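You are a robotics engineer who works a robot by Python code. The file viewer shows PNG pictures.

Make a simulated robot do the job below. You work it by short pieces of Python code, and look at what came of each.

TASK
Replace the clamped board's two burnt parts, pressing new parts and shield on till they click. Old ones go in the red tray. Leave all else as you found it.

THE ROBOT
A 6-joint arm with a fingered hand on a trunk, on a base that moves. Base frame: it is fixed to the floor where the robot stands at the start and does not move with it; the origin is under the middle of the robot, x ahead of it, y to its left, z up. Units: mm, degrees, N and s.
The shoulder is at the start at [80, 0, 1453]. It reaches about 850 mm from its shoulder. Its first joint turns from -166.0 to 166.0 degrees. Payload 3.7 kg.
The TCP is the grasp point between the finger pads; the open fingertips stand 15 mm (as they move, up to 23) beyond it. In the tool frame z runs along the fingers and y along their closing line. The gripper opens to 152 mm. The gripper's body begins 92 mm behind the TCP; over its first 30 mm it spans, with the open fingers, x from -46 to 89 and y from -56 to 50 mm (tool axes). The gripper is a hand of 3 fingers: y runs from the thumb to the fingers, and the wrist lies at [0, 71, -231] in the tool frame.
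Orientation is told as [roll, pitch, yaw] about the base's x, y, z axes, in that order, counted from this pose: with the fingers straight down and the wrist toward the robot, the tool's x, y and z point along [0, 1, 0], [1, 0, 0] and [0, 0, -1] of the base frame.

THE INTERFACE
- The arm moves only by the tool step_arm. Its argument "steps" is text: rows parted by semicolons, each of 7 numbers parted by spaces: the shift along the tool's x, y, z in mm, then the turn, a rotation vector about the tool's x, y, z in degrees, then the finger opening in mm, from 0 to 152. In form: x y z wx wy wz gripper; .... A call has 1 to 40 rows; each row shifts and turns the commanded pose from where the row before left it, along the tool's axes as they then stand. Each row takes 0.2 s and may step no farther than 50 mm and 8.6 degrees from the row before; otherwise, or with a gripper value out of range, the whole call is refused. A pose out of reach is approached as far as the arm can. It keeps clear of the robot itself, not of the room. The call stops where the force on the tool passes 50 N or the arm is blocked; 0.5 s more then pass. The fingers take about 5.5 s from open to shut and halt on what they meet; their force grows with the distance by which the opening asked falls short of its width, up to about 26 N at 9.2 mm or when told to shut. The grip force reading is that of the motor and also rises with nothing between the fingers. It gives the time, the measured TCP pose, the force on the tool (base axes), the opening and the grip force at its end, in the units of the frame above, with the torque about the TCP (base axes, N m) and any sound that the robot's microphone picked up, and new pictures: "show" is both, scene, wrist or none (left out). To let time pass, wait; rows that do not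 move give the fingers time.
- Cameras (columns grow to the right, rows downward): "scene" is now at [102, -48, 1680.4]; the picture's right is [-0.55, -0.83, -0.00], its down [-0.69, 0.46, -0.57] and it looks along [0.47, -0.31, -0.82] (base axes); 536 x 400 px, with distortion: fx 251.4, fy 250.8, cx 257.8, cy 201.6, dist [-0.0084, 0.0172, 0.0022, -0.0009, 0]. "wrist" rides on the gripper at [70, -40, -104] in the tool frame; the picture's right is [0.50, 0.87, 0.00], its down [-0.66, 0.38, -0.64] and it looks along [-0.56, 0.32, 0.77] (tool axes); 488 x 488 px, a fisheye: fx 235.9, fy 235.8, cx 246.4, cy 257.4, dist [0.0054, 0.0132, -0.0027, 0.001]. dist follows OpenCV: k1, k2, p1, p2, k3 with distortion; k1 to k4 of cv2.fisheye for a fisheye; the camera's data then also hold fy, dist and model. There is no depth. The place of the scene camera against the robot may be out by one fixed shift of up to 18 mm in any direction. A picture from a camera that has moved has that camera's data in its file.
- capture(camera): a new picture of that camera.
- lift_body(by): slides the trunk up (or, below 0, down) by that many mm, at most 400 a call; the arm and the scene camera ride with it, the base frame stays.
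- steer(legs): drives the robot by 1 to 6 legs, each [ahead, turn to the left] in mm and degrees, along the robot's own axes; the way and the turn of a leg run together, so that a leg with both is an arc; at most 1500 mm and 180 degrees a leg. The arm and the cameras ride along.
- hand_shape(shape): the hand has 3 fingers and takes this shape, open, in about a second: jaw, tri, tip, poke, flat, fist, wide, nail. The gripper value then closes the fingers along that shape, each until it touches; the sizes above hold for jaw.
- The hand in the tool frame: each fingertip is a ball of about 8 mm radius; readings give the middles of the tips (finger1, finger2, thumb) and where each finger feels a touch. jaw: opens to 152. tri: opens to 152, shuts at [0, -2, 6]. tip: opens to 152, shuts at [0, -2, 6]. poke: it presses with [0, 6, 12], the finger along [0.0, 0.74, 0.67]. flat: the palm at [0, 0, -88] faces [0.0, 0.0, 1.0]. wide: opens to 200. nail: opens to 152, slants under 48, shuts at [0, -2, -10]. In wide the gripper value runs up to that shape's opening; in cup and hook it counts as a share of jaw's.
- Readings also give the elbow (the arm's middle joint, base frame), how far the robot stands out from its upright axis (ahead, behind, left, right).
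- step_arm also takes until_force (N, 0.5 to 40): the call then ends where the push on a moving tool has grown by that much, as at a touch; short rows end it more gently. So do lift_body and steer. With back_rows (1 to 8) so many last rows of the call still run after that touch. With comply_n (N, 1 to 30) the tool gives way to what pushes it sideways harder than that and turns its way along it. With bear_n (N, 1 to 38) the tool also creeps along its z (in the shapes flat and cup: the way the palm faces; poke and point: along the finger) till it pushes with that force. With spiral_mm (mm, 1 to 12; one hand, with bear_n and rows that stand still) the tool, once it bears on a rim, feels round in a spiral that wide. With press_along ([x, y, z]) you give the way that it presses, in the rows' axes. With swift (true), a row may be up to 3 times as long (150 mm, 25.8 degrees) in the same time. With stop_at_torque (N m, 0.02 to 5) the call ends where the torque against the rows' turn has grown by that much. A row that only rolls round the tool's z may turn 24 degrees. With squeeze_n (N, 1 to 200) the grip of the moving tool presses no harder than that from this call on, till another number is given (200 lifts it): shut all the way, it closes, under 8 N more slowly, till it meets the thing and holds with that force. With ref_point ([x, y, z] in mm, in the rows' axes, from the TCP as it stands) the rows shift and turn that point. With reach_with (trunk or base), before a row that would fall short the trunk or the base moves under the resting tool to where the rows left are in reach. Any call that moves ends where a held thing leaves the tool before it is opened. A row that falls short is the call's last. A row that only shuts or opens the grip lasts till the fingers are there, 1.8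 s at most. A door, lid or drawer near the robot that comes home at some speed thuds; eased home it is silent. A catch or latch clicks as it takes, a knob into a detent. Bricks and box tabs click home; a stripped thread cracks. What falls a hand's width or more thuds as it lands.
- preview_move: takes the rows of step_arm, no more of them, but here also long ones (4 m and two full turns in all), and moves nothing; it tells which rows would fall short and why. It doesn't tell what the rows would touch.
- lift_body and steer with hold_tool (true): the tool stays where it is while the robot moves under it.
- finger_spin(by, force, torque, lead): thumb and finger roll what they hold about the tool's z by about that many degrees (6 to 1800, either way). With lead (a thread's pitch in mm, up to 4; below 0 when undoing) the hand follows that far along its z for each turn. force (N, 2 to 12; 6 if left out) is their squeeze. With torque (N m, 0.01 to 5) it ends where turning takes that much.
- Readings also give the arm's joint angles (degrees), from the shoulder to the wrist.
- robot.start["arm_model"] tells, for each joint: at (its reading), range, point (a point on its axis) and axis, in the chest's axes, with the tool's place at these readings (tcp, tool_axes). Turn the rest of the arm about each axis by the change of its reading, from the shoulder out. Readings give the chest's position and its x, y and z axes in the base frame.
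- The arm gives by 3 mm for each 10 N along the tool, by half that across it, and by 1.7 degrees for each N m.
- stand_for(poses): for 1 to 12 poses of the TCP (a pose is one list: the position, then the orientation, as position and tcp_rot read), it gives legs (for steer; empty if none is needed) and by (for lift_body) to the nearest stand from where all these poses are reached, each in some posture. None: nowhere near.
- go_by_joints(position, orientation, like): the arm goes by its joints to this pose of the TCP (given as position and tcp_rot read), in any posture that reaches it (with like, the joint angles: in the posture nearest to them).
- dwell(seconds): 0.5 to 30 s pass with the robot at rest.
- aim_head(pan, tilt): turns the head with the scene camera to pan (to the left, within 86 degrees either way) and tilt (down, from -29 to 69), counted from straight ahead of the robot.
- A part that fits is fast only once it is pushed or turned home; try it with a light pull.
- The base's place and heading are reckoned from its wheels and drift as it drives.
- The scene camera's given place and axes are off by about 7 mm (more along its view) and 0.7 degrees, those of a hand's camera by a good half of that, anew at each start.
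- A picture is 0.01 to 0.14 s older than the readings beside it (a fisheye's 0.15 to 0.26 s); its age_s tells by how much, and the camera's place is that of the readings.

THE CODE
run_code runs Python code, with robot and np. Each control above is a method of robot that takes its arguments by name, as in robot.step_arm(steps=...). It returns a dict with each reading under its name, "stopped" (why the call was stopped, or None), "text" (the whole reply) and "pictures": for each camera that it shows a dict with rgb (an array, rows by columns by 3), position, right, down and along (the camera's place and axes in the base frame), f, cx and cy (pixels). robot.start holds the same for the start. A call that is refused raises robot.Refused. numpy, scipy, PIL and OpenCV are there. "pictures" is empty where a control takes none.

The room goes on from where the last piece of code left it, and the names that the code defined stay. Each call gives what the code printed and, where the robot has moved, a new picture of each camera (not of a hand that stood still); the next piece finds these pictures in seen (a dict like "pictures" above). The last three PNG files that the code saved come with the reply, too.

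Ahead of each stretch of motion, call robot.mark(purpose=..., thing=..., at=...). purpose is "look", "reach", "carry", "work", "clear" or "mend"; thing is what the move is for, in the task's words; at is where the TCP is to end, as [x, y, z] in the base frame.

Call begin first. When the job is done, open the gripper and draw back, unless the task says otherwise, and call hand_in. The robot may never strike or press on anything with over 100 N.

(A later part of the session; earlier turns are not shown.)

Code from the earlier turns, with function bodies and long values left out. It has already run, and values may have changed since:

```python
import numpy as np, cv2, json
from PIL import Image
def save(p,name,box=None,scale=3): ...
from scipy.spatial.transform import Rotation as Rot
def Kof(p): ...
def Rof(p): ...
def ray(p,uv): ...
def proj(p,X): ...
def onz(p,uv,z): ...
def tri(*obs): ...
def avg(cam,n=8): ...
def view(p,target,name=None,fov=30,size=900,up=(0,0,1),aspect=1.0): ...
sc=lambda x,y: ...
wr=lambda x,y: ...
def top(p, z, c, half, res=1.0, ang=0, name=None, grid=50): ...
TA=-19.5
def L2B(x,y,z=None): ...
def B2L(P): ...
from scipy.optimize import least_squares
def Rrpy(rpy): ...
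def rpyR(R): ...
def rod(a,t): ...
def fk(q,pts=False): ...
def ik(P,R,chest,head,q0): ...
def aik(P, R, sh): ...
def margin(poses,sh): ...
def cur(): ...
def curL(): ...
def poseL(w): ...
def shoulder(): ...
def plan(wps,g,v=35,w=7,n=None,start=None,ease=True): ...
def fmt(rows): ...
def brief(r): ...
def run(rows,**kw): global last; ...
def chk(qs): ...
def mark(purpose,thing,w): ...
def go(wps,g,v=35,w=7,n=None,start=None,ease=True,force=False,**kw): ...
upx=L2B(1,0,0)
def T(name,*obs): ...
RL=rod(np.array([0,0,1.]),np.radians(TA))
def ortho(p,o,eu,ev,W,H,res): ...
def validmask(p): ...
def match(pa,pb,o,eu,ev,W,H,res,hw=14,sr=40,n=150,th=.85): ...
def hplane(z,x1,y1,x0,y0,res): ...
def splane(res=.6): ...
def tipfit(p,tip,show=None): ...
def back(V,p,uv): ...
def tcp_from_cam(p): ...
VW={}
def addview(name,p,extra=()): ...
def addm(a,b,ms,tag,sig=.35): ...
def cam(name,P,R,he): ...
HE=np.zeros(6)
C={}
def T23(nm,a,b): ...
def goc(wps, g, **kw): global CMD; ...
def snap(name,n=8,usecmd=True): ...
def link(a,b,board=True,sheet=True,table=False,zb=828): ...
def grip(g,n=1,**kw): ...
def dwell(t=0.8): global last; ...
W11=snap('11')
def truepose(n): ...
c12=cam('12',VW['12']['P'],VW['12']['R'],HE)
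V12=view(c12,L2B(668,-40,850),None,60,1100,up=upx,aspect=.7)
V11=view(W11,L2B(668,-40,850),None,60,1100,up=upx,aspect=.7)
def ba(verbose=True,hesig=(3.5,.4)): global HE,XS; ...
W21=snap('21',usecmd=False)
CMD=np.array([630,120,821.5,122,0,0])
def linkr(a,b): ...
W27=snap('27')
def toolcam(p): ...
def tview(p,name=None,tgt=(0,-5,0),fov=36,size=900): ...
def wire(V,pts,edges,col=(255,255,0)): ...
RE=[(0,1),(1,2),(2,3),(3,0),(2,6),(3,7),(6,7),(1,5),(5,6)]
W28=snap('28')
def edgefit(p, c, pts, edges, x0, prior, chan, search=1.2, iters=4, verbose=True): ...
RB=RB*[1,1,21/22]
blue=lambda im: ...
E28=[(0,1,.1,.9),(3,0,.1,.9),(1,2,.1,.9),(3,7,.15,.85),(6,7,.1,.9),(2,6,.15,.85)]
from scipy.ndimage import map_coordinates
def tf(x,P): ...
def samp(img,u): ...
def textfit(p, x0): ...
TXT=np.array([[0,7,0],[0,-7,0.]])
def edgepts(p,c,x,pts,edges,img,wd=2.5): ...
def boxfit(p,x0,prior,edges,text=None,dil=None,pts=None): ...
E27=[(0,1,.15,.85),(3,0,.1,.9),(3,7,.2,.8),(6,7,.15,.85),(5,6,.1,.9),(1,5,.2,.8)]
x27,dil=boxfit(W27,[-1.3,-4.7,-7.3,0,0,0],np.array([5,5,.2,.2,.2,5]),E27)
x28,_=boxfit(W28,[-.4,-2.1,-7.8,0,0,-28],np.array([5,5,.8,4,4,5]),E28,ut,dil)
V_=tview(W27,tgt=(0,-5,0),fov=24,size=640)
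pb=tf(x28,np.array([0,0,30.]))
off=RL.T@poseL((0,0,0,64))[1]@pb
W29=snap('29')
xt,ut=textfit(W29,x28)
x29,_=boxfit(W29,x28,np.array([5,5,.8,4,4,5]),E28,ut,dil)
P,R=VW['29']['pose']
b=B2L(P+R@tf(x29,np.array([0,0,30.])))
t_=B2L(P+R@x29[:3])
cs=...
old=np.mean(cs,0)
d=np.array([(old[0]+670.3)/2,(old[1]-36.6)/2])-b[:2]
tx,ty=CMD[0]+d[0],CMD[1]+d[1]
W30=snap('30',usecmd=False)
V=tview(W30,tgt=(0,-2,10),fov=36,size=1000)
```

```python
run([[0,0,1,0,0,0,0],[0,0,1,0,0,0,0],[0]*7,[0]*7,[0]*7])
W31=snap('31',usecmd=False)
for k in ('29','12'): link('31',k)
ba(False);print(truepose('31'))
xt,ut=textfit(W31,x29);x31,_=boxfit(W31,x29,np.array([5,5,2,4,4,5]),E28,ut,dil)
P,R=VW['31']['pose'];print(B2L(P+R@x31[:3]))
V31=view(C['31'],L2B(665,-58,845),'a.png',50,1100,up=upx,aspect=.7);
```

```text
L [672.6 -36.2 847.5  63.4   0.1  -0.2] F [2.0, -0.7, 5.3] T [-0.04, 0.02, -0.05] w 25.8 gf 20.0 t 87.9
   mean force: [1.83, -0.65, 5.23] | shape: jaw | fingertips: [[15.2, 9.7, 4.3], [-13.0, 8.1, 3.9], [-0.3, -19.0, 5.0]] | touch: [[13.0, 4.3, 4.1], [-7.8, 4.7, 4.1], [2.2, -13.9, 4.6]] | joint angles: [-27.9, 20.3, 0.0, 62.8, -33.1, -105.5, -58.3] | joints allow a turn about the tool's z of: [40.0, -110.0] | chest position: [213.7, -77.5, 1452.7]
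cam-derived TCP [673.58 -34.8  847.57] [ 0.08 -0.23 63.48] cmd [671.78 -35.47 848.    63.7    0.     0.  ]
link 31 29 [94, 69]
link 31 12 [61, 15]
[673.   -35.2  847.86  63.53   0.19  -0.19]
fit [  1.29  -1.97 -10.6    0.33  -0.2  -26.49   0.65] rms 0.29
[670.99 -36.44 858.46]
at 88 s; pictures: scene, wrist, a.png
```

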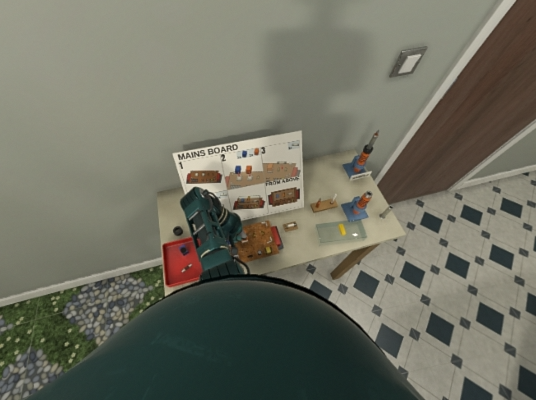

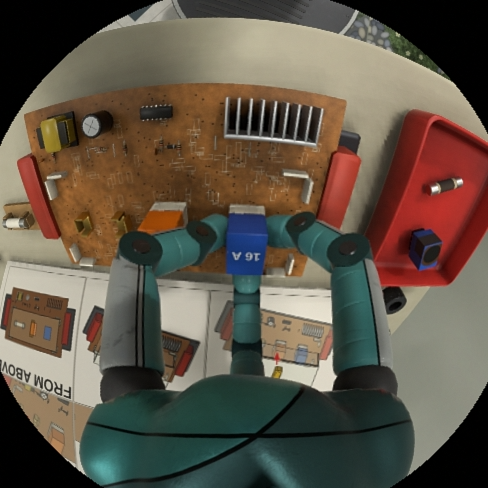

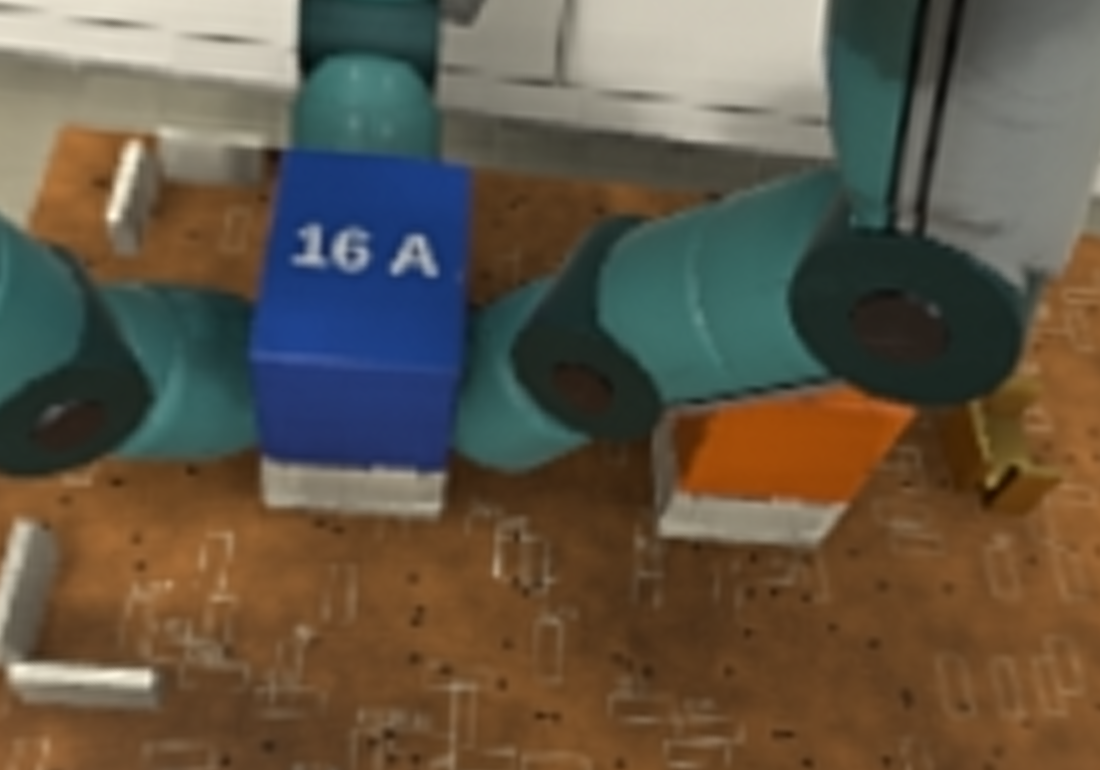

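```python
run([[0,0,-1.5,0,0,0,0],[0,0,-1.2,0,0,0,0],[0]*7,[0]*7,[0]*7])
```

```text
L [672.4 -36.1 847.6  63.4   0.1  -0.2] F [3.0, -1.0, 0.9] T [-0.06, 0.03, -0.07] w 26.3 gf 19.7 t 89.4
   mean force: [2.18, -1.29, 0.45] | shape: jaw | fingertips: [[15.2, 9.7, 4.3], [-14.4, 7.7, 4.1], [-0.3, -19.0, 5.0]] | touch: [[12.7, 3.3, 3.2], [-8.2, 4.4, 3.8], [1.4, -14.1, 4.6]] | joint angles: [-27.9, 20.2, 0.0, 63.1, -33.1, -105.7, -58.4] | joints allow a turn about the tool's z of: [30.0, -110.0] | chest position: [214.5, -77.9, 1452.7]
at 89 s; pictures: scene, wrist
```

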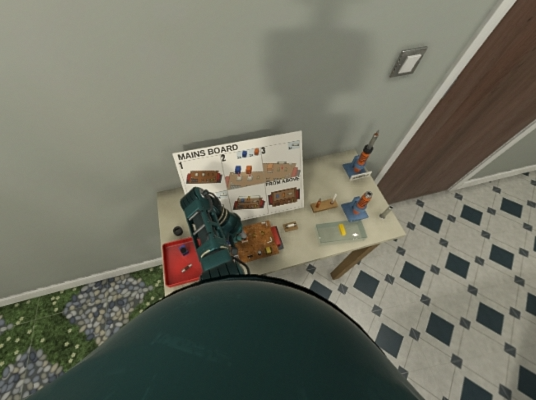

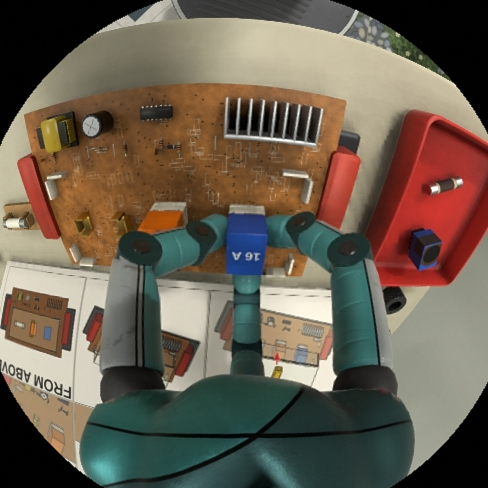

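```python
run([[0,0,-1.4,0,0,0,0],[0]*7,[0]*7,[0]*7]);
```

```text
L [672.5 -36.2 847.8  63.6   0.2  -0.4] F [3.8, -0.1, -1.2] T [-0.09, -0.02, -0.04] w 26.1 gf 19.4 t 90.7
   mean force: [3.1, -0.24, -1.2] | shape: jaw | fingertips: [[15.2, 9.7, 4.3], [-14.4, 7.7, 4.1], [-0.3, -19.0, 5.0]] | touch: [[13.0, 3.7, 3.8], [-7.7, 4.7, 3.9], [1.6, -14.5, 4.6]] | joint angles: [-27.9, 20.1, 0.0, 63.4, -33.1, -105.8, -58.6] | joints allow a turn about the tool's z of: [30.0, -110.0] | chest position: [212.9, -76.5, 1452.8]
at 91 s; pictures: scene, wrist
```

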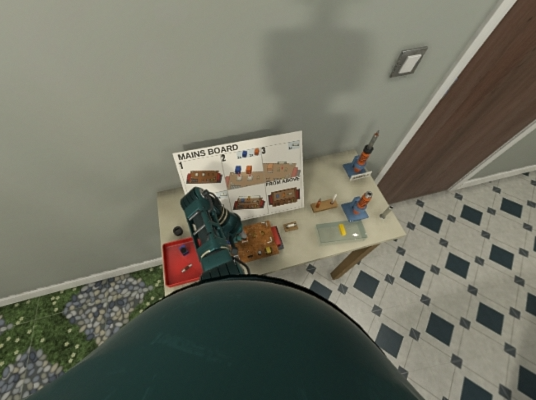

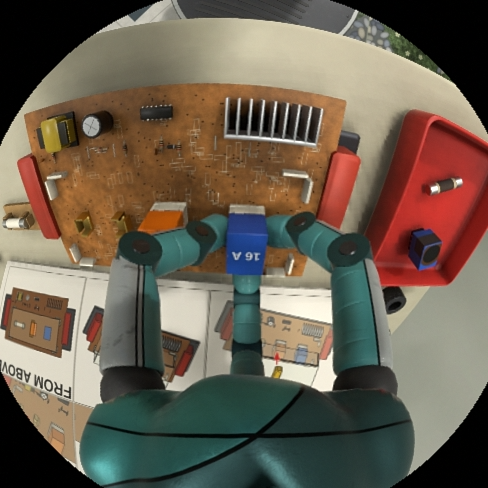

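```python
mark('clear','new relay',(672.5,-35.5,880))
CMD=np.array([671.78,-35.47,850.1,63.7,0,0])
rows,_=plan([(672.8,-35.3,848.5,63.7)],32,start=CMD); rows2,_=plan([(672.8,-35.3,880,64.5)],32,v=12,start=(672.8,-35.3,848.5,63.7))
run(list(rows)+[[0,0,0,0,0,0,32]]+list(rows2)); CMD=np.array([672.8,-35.3,880,64.5,0,0])
W32=snap('32',6)
view(C['32'],L2B(665,-58,845),'c.png',60,1000,up=upx,aspect=.7)
mark('reach','new fuse',(678.2,-271.5,822))
goc([(674,-80,884,73),(678,-245,872,89),(678.2,-271.5,845,90)],32,v=32)
W33=snap('33')
def linkf(a,b):
    m2=match(C[a],C[b],*hplane(803,710,-225,645,-300,.3),hw=14,sr=14,n=30,th=.9); addm(a,b,m2,'t'); print('linkf',a,b,len(m2))
for k in ('23','17','2','26','19'): link('33',k); linkf('33',k)
ba(False);print(HE,truepose('33'))
Image.fromarray(np.vstack([np.hstack([top(C[k],813,L2B(678,-263),(20,30),0.1,TA,None,5) for k in ks]) for ks in (['17','19'],['26','33'])])).save('b.png')
V33=view(C['33'],L2B(678,-263,812),'a.png',50,1100,up=upx,aspect=.7);
```

```text
L [672.7 -35.5 878.5  64.4   0.3  -0.2] F [-0.6, 0.2, 0.3] T [0.01, -0.03, 0.01] w 33.6 gf 0.0 t 92.6
   shape: jaw | fingertips: [[20.2, 12.0, 5.0], [-20.2, 11.4, 5.3], [-1.0, -24.1, 5.1]] | joint angles: [-28.0, 19.0, 0.0, 71.7, -34.9, -111.4, -63.8] | joints allow a turn about the tool's z of: [10.0, -100.0] | chest position: [213.1, -77.2, 1452.9]
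cam-derived TCP [673.05 -35.99 878.33] [ 0.26 -0.2  64.48] cmd [672.8 -35.3 880.   64.5   0.    0. ]
pitch min -110 roll -105..-67 reach max 560
L [ 677.  -272.6  843.1   90.     0.1   -0.4] F [0.3, -0.2, 0.8] T [0.04, -0.03, -0.06] w 31.8 gf 0.0 t 95.1
   shape: jaw | fingertips: [[20.2, 11.9, 6.1], [-21.3, 11.1, 6.3], [0.7, -23.5, 6.1]] | joint angles: [4.7, 22.2, 0.0, 58.7, -38.9, -67.3, -103.7] | joints allow a turn about the tool's z of: [50.0, -50.0] | chest position: [212.9, -77.3, 1452.9]
cam-derived TCP [ 678.87 -272.41  841.93] [-0.15 -0.36 89.96] cmd [ 678.2 -271.5  845.    90.     0.     0. ]
link 33 23 [21, 10]
linkf 33 23 8
link 33 17 [11, 9]
linkf 33 17 4
link 33 2 [12, 11]
linkf 33 2 2
link 33 26 [24, 23]
linkf 33 26 0
link 33 19 [18, 14]
linkf 33 19 7
[ 2.77 -2.23 -4.38 -0.32  0.09 -0.09] [ 677.96 -270.21  842.79   90.04   -0.01   -0.58]
at 95 s; pictures: scene, wrist, c.png, b.png, a.png
```

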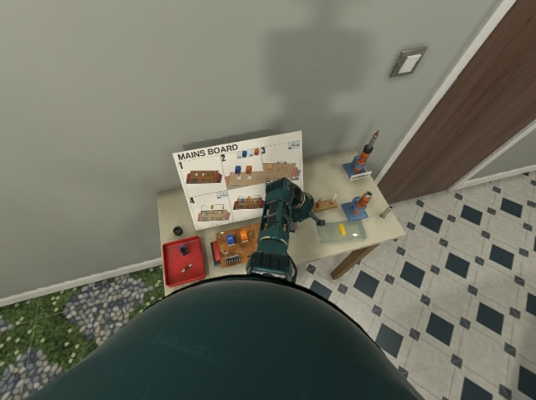

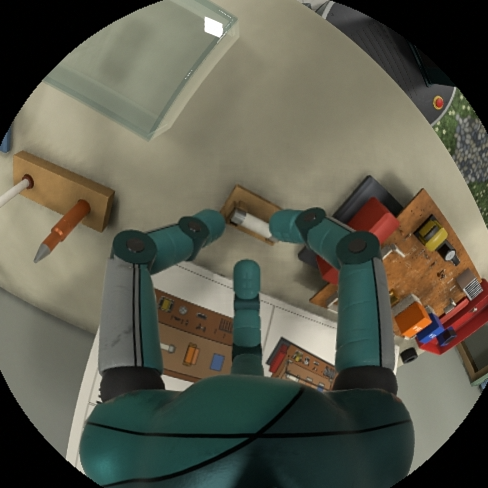

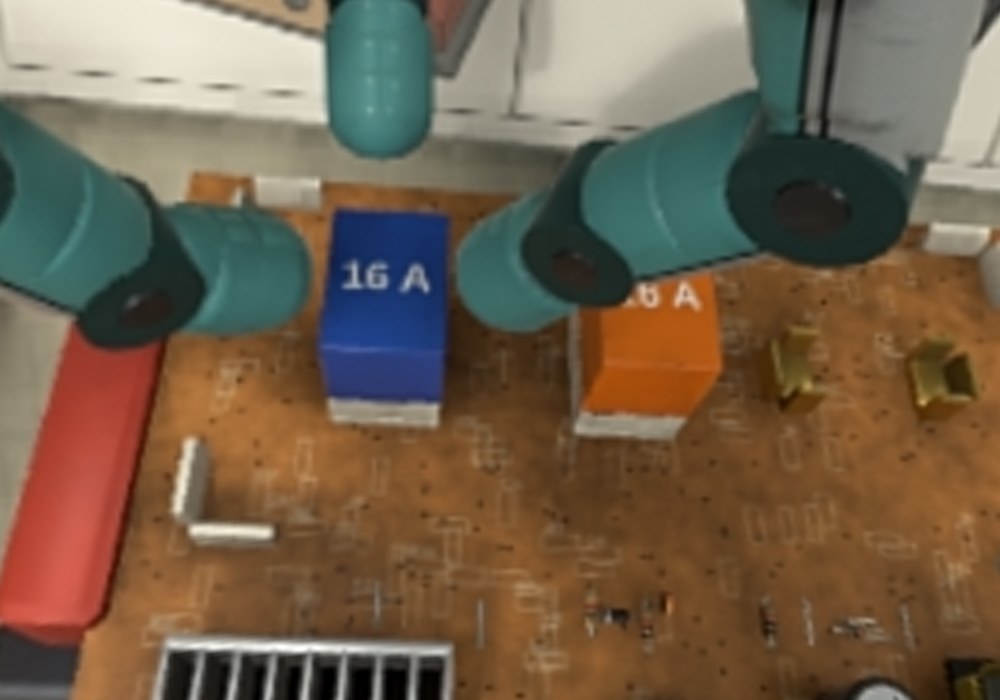

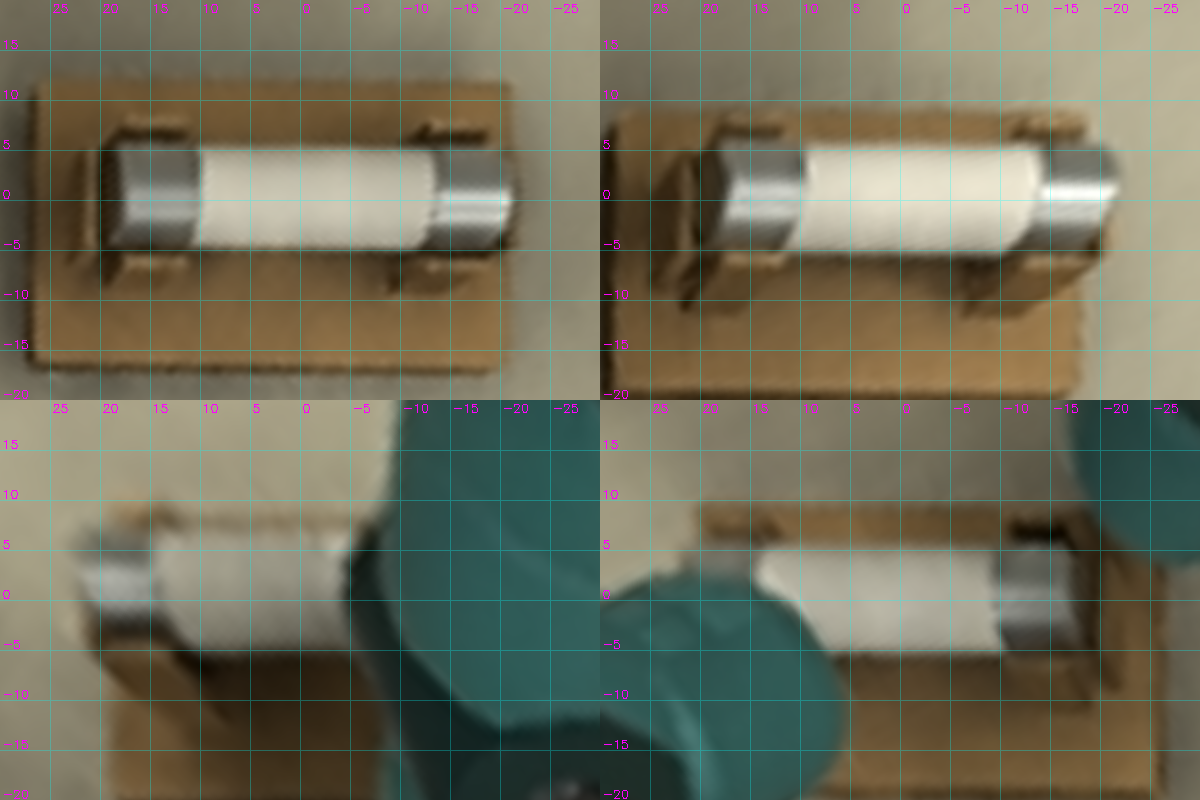

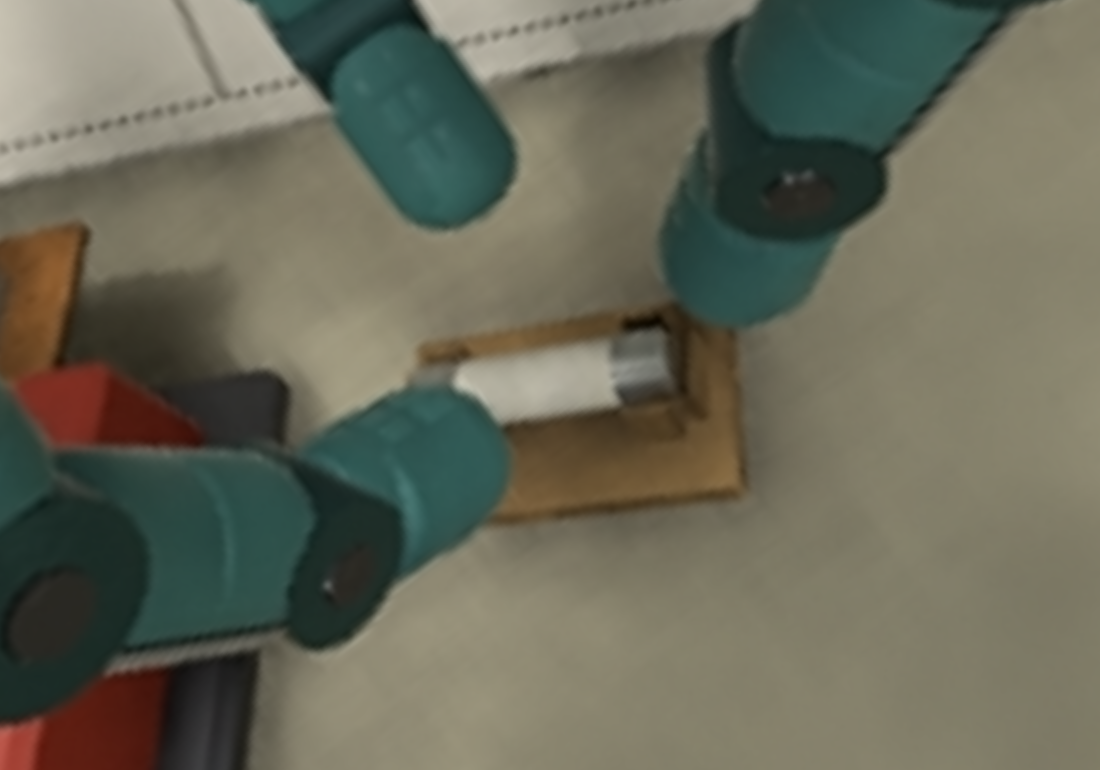

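```python
goc([(677.9,-272.8,836,90),(677.9,-272.8,822.3,90)],32,v=5,until_force=3)
W34=snap('34')
link('34','33');linkf('34','33');linkf('34','19');link('34','23');ba(False);print(HE,truepose('34'))
def ttop(p,z,half=(25,35),res=.12,c=(0,5)):
    # top view in tool axes: picture down = +x, left = +y
    ct=toolcam(p); W=int(2*half[1]/res);H=int(2*half[0]/res); u,v=np.meshgrid(np.arange(W),np.arange(H))
    X=np.stack([c[0]-half[0]+v*res,c[1]+half[1]-u*res,z+0*u],-1); m=proj(ct,X.reshape(-1,3)).reshape(H,W,2).astype(np.float32)
    im=np.clip(cv2.remap(np.array(p['rgb'],np.float32),m[...,0],m[...,1],cv2.INTER_CUBIC),0,255).astype(np.uint8); ov=im.copy()
    for g in range(-100,100,5):
        vv=int(round((g-c[0]+half[0])/res)); uu=int(round((c[1]+half[1]-g)/res))
        cv2.line(ov,(0,vv),(W,vv),(0,255,255),1);cv2.line(ov,(uu,0),(uu,H),(0,255,255),1)
        for I in (im,ov): cv2.putText(I,str(g),(2,vv-2),0,.4,(255,0,255),1);cv2.putText(I,str(g),(uu+2,12),0,.4,(255,0,255),1)
    return cv2.addWeighted(im,.75,ov,.25,0)
Image.fromarray(np.hstack([ttop(W34,7.3),ttop(W21,6.8)])).save('a.png')
```

```text
pitch min -67 roll -103..-99 reach max 576
L [ 676.3 -272.8  821.2   90.     0.    -0.3] F [0.8, -0.8, 0.4] T [-0.03, 0.02, -0.02] w 31.8 gf 0.0 t 96.8
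   shape: jaw | fingertips: [[20.2, 11.9, 6.1], [-21.3, 11.1, 6.3], [0.7, -23.5, 6.1]] | joint angles: [4.9, 24.2, 0.0, 50.1, -40.9, -62.1, -99.1] | joints allow a turn about the tool's z of: [30.0, -50.0] | chest position: [213.0, -77.3, 1452.9]
cam-derived TCP [ 677.95 -274.8   818.29] [-0.07 -0.29 89.92] cmd [ 677.9 -272.8  822.3   90.     0.     0. ]
link 34 33 [76, 46]
linkf 34 33 11
linkf 34 19 5
link 34 23 [17, 15]
[ 2.62 -2.2  -4.47 -0.24  0.1  -0.07] [ 676.88 -272.91  820.44   90.03    0.05   -0.26]
at 97 s; pictures: scene, wrist, a.png
```

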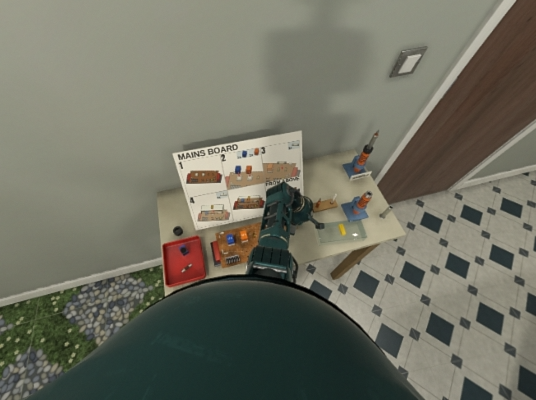

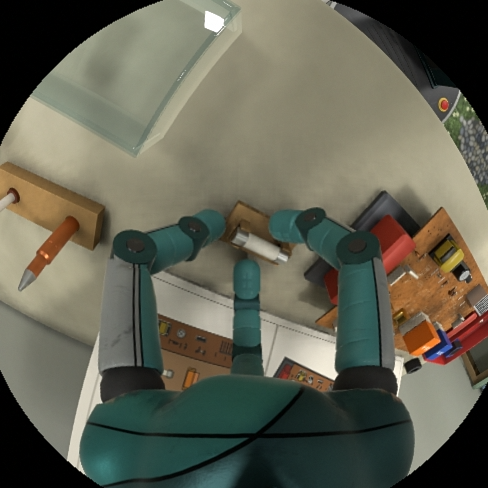

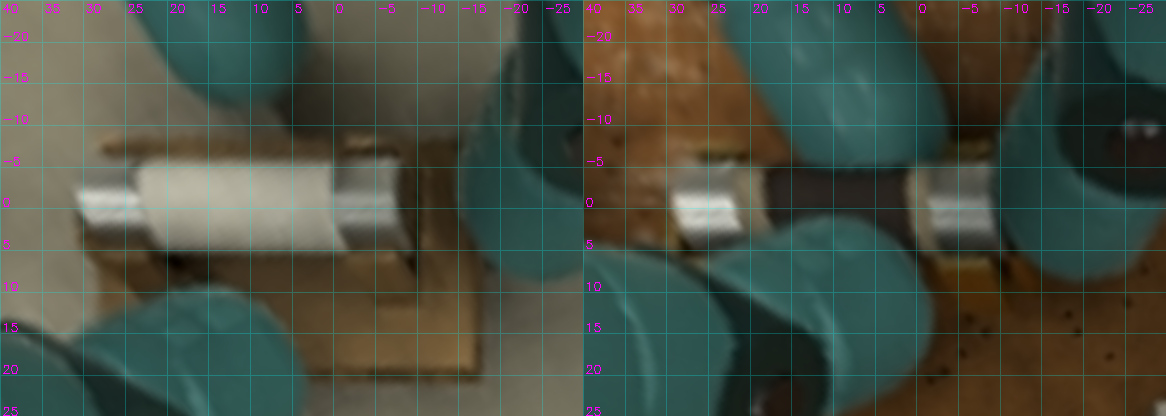

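```python
run([[0,.8,0,0,0,0,0],[0]*7,[0]*7,[0]*7],squeeze_n=10); CMD[1]+=.8
W35=snap('35')
Image.fromarray(np.hstack([ttop(W35,7.3),ttop(W34,7.3)])).save('a.png')
```

```text
L [ 676.6 -272.7  821.2   90.    -0.1   -0.3] F [-0.6, -3.8, -0.3] T [0.03, -0.02, -0.05] w 23.5 gf 9.8 t 98.4
   mean force: [-0.92, -2.28, -0.15] | shape: jaw | fingertips: [[20.0, 10.8, 5.0], [-17.4, 10.0, 6.2], [-0.5, -17.8, 6.3]] | touch: [[15.8, 14.8, 16.3], [-13.8, 12.6, 16.1], [-0.4, -11.1, 5.5]] | joint angles: [4.9, 24.1, 0.0, 50.2, -40.8, -62.1, -99.1] | joints allow a turn about the tool's z of: [30.0, -50.0] | chest position: [213.0, -77.3, 1452.7]
cam-derived TCP [ 678.26 -274.71  818.3 ] [-0.11 -0.37 89.89] cmd [ 677.9 -272.   822.3   90.     0.     0. ]
at 98 s; pictures: scene, wrist, a.png
```

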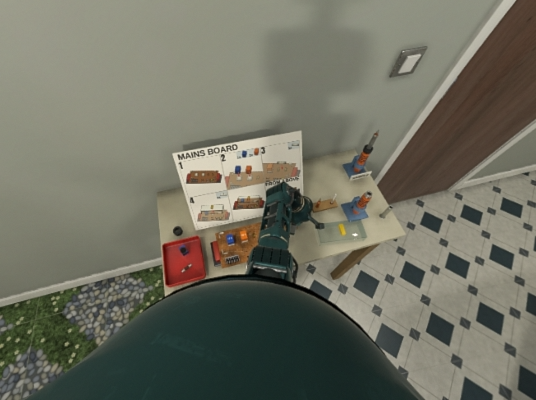

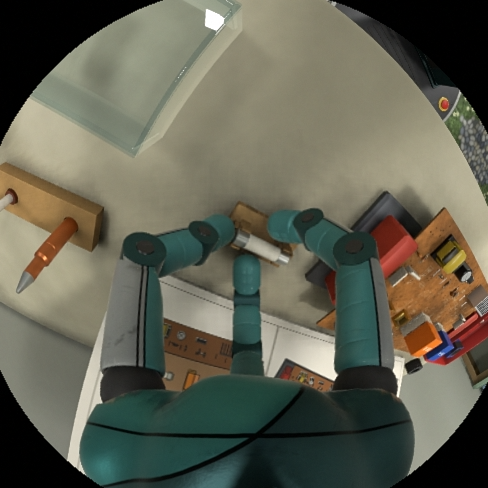

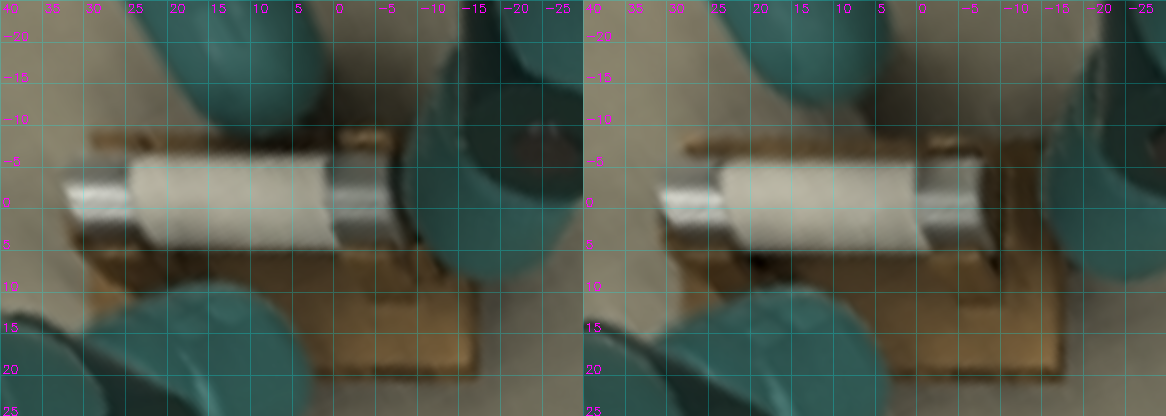

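```python
mark('mend','new fuse',(677,-272,822))
run([[0,0,0,0,0,0,32],[.4,0,-1.6,0,0,0,32],[0,0,0,0,0,0,32],[0]*7,[0]*7,[0]*7],squeeze_n=10); CMD[2]+=1.6;CMD[0]-=.4
W36=snap('36')
Image.fromarray(np.hstack([ttop(W36,7.8),ttop(W34,6.2)])).save('a.png')
```

```text
L [ 675.4 -273.   823.4   90.     0.    -0.3] F [-2.8, -1.7, 1.0] T [0.0, 0.03, 0.01] w 16.0 gf 10.9 t 102.1
   mean force: [-1.2, -0.62, 0.31] | shape: jaw | fingertips: [[9.8, 5.9, 6.0], [-10.9, 5.9, 5.0], [-0.1, -17.8, 4.6]] | touch: [[5.6, 6.1, 7.4], [-6.2, 7.1, 6.6], [-0.1, -12.1, 8.1]] | joint angles: [4.9, 23.7, 0.0, 51.5, -40.7, -62.7, -99.7] | joints allow a turn about the tool's z of: [30.0, -50.0] | chest position: [212.3, -75.9, 1453.9]
cam-derived TCP [ 676.83 -273.03  821.49] [-0.12 -0.21 89.92] cmd [ 677.5 -272.   823.9   90.     0.     0. ]
at 102 s; pictures: scene, wrist, a.png
```

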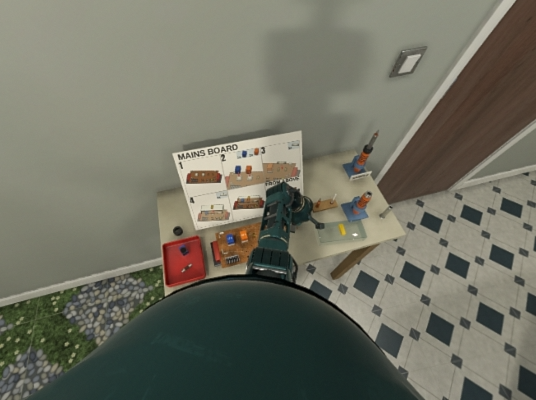

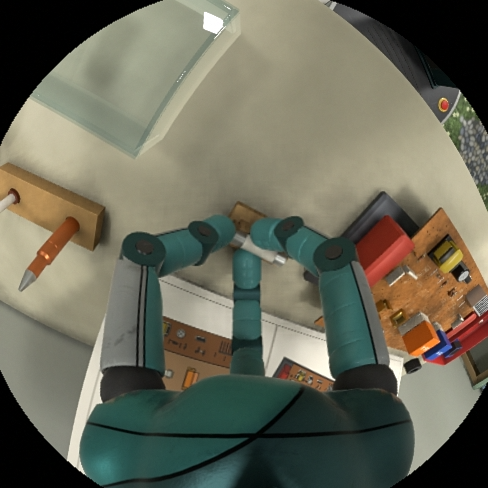

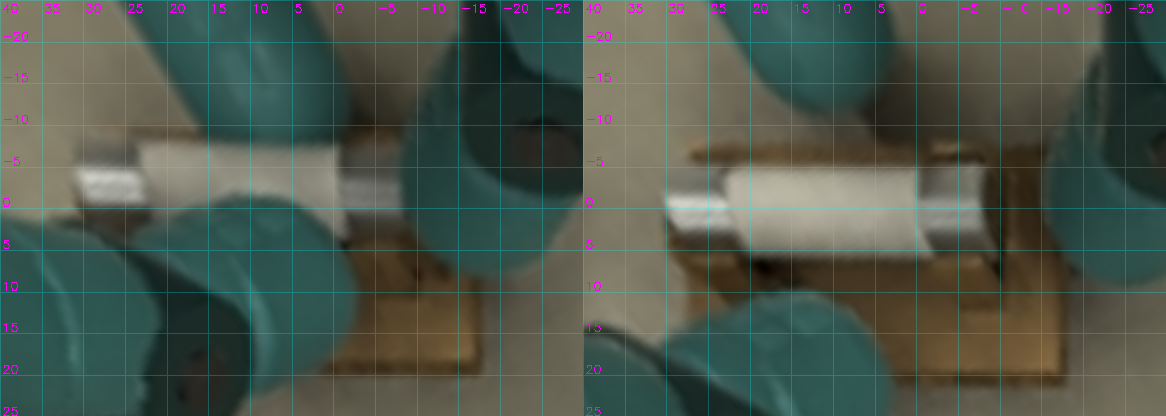

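```python
mark('carry','new fuse',(669,-145,845))
goc([(677.5,-272,832,90),(677.5,-272,850,90)],0,v=4)
W37=snap('37')
Image.fromarray(np.hstack([ttop(W37,7.),ttop(W36,7.)])).save('a.png')
```

```text
pitch min -68 roll -104..-99 reach max 575
L [ 676.5 -272.7  848.9   90.     0.    -0.3] F [0.9, -1.0, -0.7] T [-0.02, -0.01, 0.0] w 15.0 gf 7.2 t 104.4
   shape: jaw | fingertips: [[9.8, 5.9, 6.0], [-11.5, 6.6, 5.5], [-0.1, -17.8, 4.6]] | touch: [[4.1, 6.1, 6.9], [-6.7, 7.1, 7.0], [0.4, -9.8, 4.7]] | joint angles: [4.8, 21.7, 0.0, 60.6, -38.5, -68.4, -104.7] | joints allow a turn about the tool's z of: [50.0, -50.0] | chest position: [213.8, -76.9, 1453.6]
cam-derived TCP [ 678.76 -271.96  848.7 ] [-0.15 -0.32 90.06] cmd [ 677.5 -272.   850.    90.     0.     0. ]
at 104 s; pictures: scene, wrist, a.png
```

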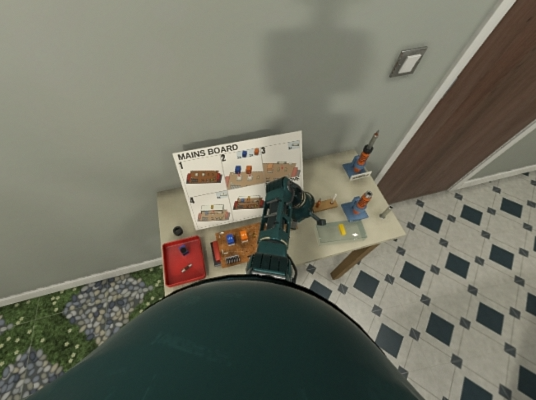

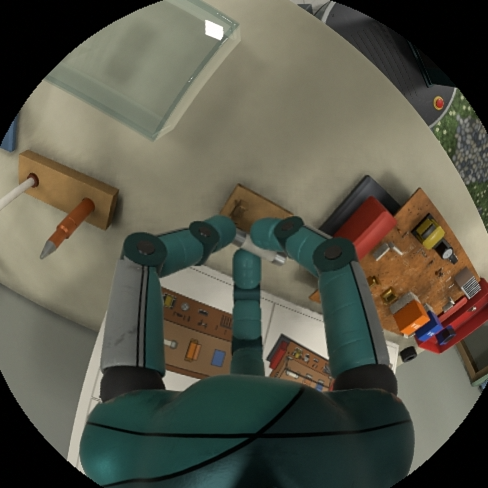

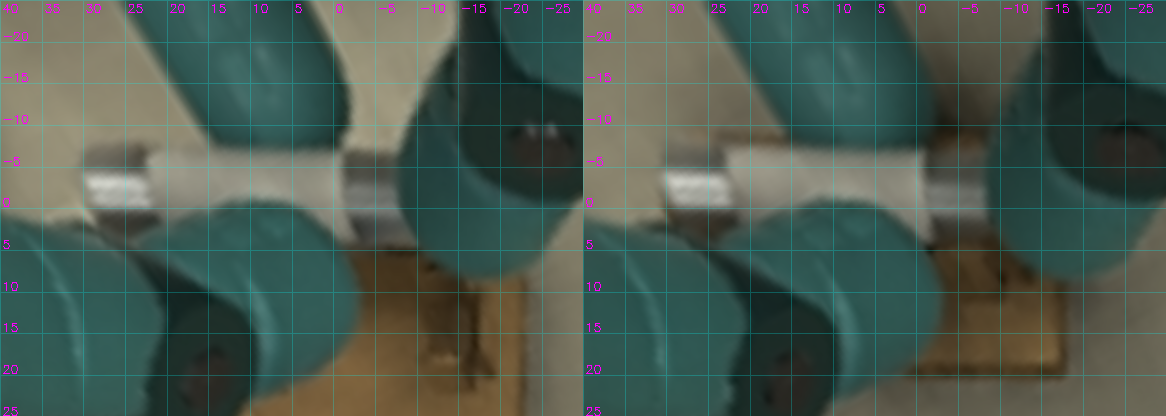

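```python
goc([(675,-240,866,90.2),(668,-160,867,90.6),(667.3,-144.8,858,90.6)],0,v=20)
W38=snap('38')
link('21','17');link('21','18');link('21','23')
for k in ('21','17','23','19'): link('38',k)
ba(False);print(HE,truepose('38'),truepose('21'))
Image.fromarray(np.vstack([np.hstack([ttop(W38,7.),ttop(W21,7.)]),np.hstack([top(C[k],838,L2B(669,-135.5),(25,35),0.12,TA,None,5) for k in ('19','17')])])).save('a.png')
V=tview(W38,'b.png',tgt=(0,8,12),fov=36,size=1000)
```

```text
pitch min -85 roll -105..-95 reach max 552
L [ 665.6 -144.2  857.    90.5    0.4   -0.2] F [-1.1, 0.4, -0.3] T [-0.03, -0.01, 0.03] w 15.6 gf 6.9 t 106.7
   shape: jaw | fingertips: [[9.8, 5.9, 6.0], [-10.2, 7.1, 5.4], [-0.1, -17.8, 4.6]] | touch: [[3.6, 5.6, 5.6], [-6.5, 7.5, 7.1], [-0.1, -11.5, 4.6]] | joint angles: [-12.9, 12.3, 0.0, 76.7, -39.6, -84.6, -95.5] | joints allow a turn about the tool's z of: [80.0, -60.0] | chest position: [213.9, -76.8, 1453.6]
cam-derived TCP [ 667.03 -144.4   856.24] [ 0.28 -0.26 90.49] cmd [ 667.3 -144.8  858.    90.6    0.     0. ]
link 21 17 [38, 16]
link 21 18 [100, 70]
link 21 23 [83, 62]
link 38 21 [95, 60]
link 38 17 [36, 17]
link 38 23 [89, 63]
link 38 19 [94, 62]
[ 2.63 -2.17 -4.45 -0.24  0.09 -0.08] [ 665.98 -145.46  856.65   90.51    0.32   -0.15] [ 668.93 -145.34  843.76   89.86   -0.16   -0.17]
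at 107 s; pictures: scene, wrist, a.png, b.png
```

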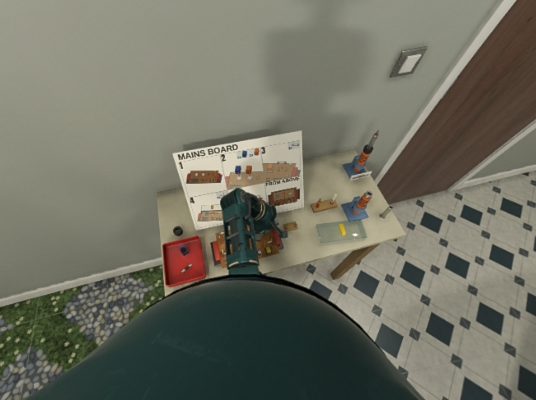

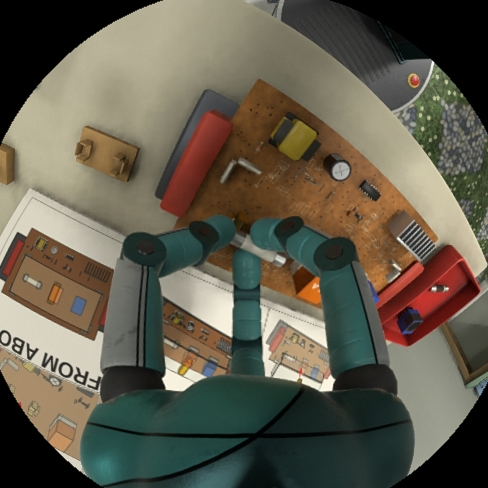

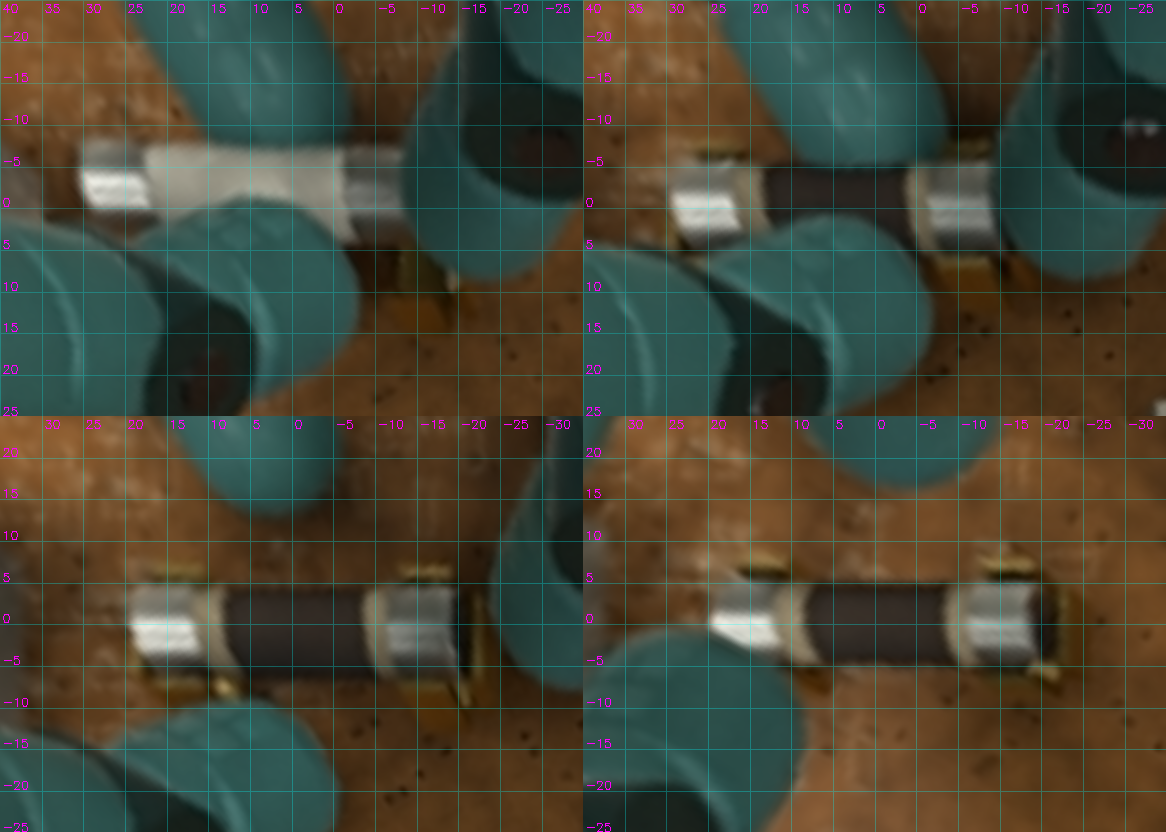

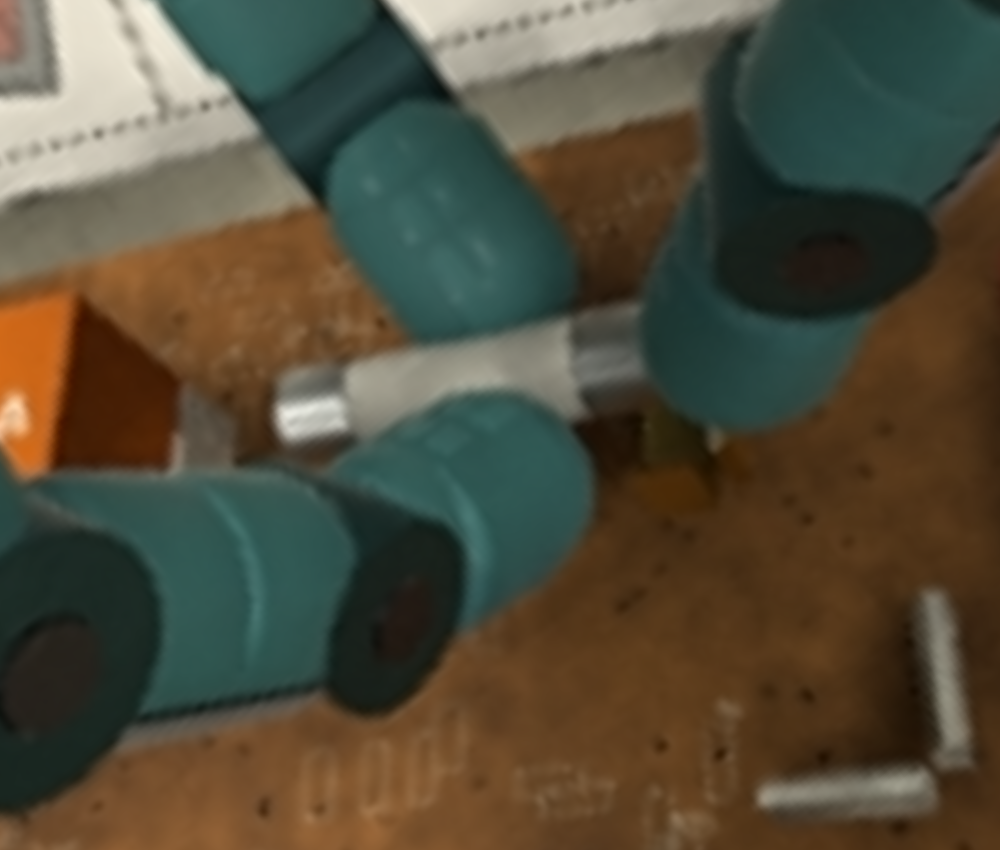

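```python
mark('work','new fuse',(666,-146,845))
goc([(667.3,-145.3,856,90.6),(667.3,-145.3,845.5,90.6)],0,v=1.5,until_force=4)
W39=snap('39',usecmd=False)
for k in ('21','38'): link('39',k)
ba(False);print(truepose('39'))
Image.fromarray(np.hstack([ttop(W39,7.),ttop(W38,7.)])).save('a.png')
V=tview(W39,'b.png',tgt=(0,8,12),fov=36,size=1000)
```

```text
pitch min -84 roll -95..-94 reach max 527
L [ 666.5 -146.4  846.9   90.4    0.4   -0.2] F [-0.2, -1.0, 1.9] T [-0.04, 0.0, -0.03] w 15.1 gf 10.0 t 109.6
   shape: jaw | fingertips: [[9.8, 5.9, 6.0], [-12.0, 6.6, 5.7], [-0.1, -17.8, 4.6]] | touch: [[4.2, 6.5, 6.8], [-5.6, 7.1, 7.0], [0.3, -10.7, 7.3]] | joint angles: [-12.7, 12.7, 0.0, 74.0, -39.8, -82.8, -94.2] | joints allow a turn about the tool's z of: [280.0, -60.0] | chest position: [213.4, -76.7, 1453.6] | stopped in row 11: the force on the tool changed by as much as was asked; the commanded pose now lies on the row's line, as far along as the tool got
cam-derived TCP [ 666.92 -146.74  846.71] [ 0.2  -0.21 90.47] cmd [ 666.5  -146.41  846.9    90.4     0.4    -0.2 ]
link 39 21 [103, 74]
link 39 38 [110, 71]
[ 666.72 -146.69  846.91   90.51    0.33   -0.18]
at 110 s; pictures: scene, wrist, a.png, b.png
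```

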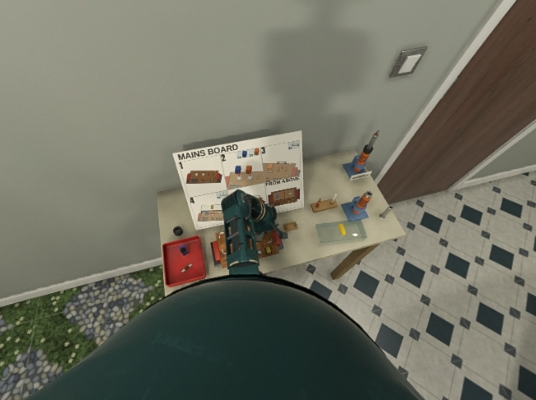

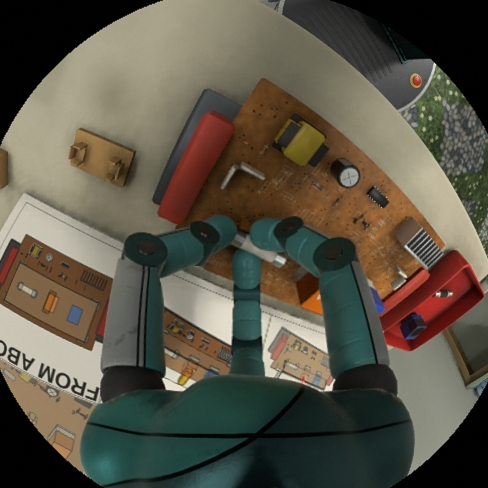

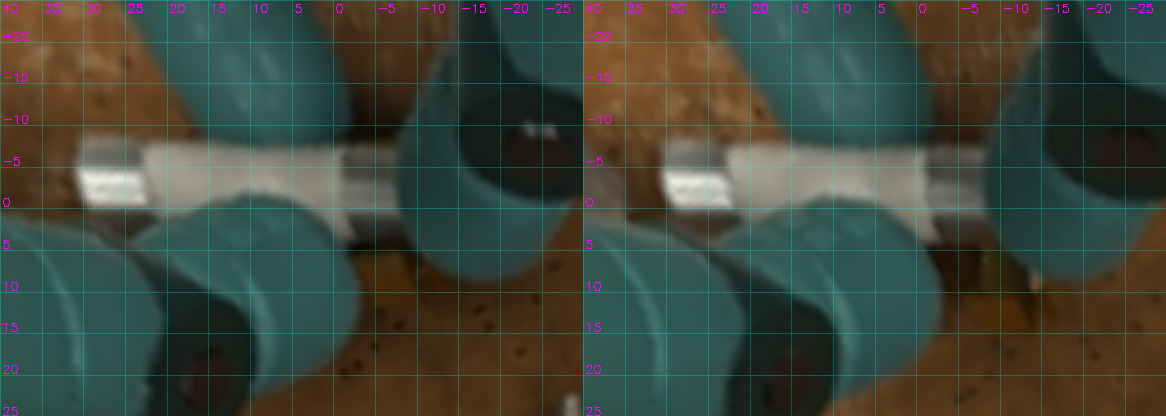

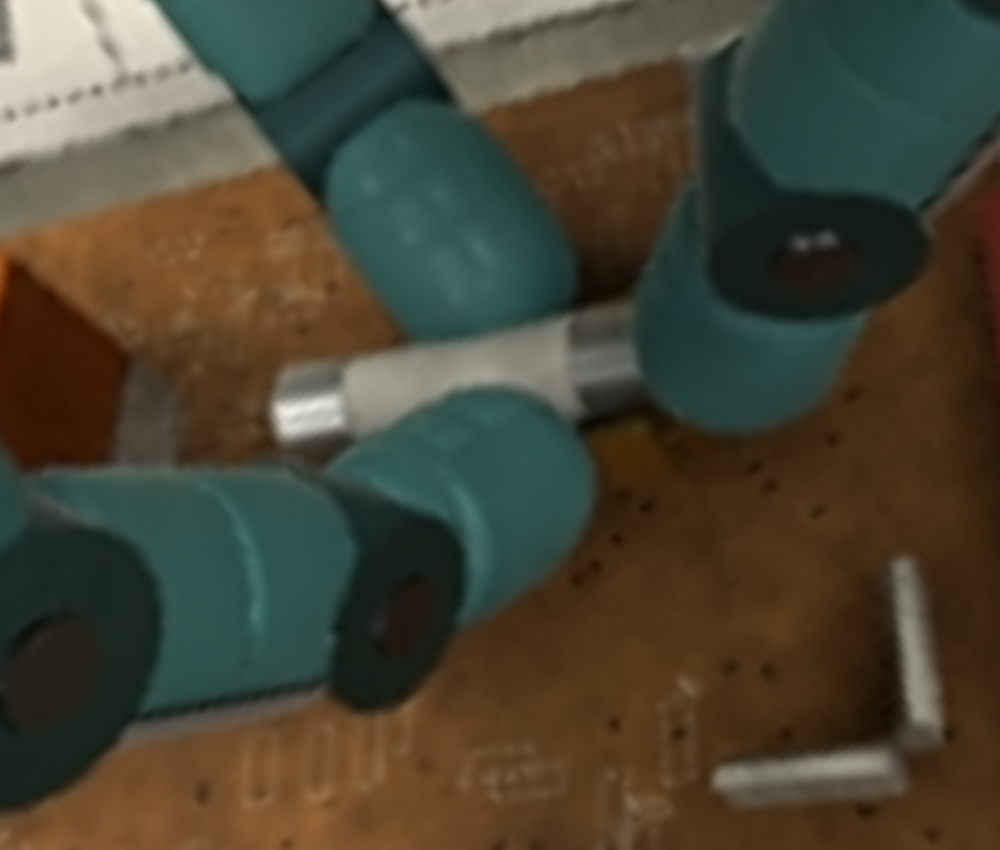

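```python
run([[0,0,1,0,0,0,0]]*5+[[0]*7]*3)
W40=snap('40',usecmd=False)
for k in ('21','38'): link('40',k)
ba(False);print(truepose('40'))
Image.fromarray(np.hstack([ttop(W40,7.),ttop(W39,7.)])).save('a.png')
V=tview(W40,'b.png',tgt=(0,8,12),fov=36,size=1000)
```

```text
L [ 666.1 -147.5  843.7   90.3    0.2   -0.2] F [-1.9, 0.6, 8.9] T [-0.08, 0.04, 0.0] w 16.6 gf 10.6 t 111.7
   mean force: [-1.65, 0.57, 9.19] | shape: jaw | fingertips: [[9.8, 5.9, 6.0], [-11.6, 6.9, 4.7], [-0.1, -17.8, 4.6]] | touch: [[3.4, 4.6, 6.4], [-6.0, 6.2, 5.5], [0.1, -12.1, 7.8]] | joint angles: [-12.7, 12.9, 0.0, 73.2, -39.9, -82.2, -93.7] | joints allow a turn about the tool's z of: [280.0, -60.0] | chest position: [212.2, -75.8, 1452.7]
cam-derived TCP [ 668.45 -146.76  844.94] [ 0.02 -0.09 90.45] cmd [ 666.5  -146.41  846.9    90.4     0.4    -0.2 ]
link 40 21 [102, 74]
link 40 38 [109, 73]
[ 666.83 -146.71  845.04   90.49   -0.03   -0.11]
at 112 s; pictures: scene, wrist, a.png, b.png
```

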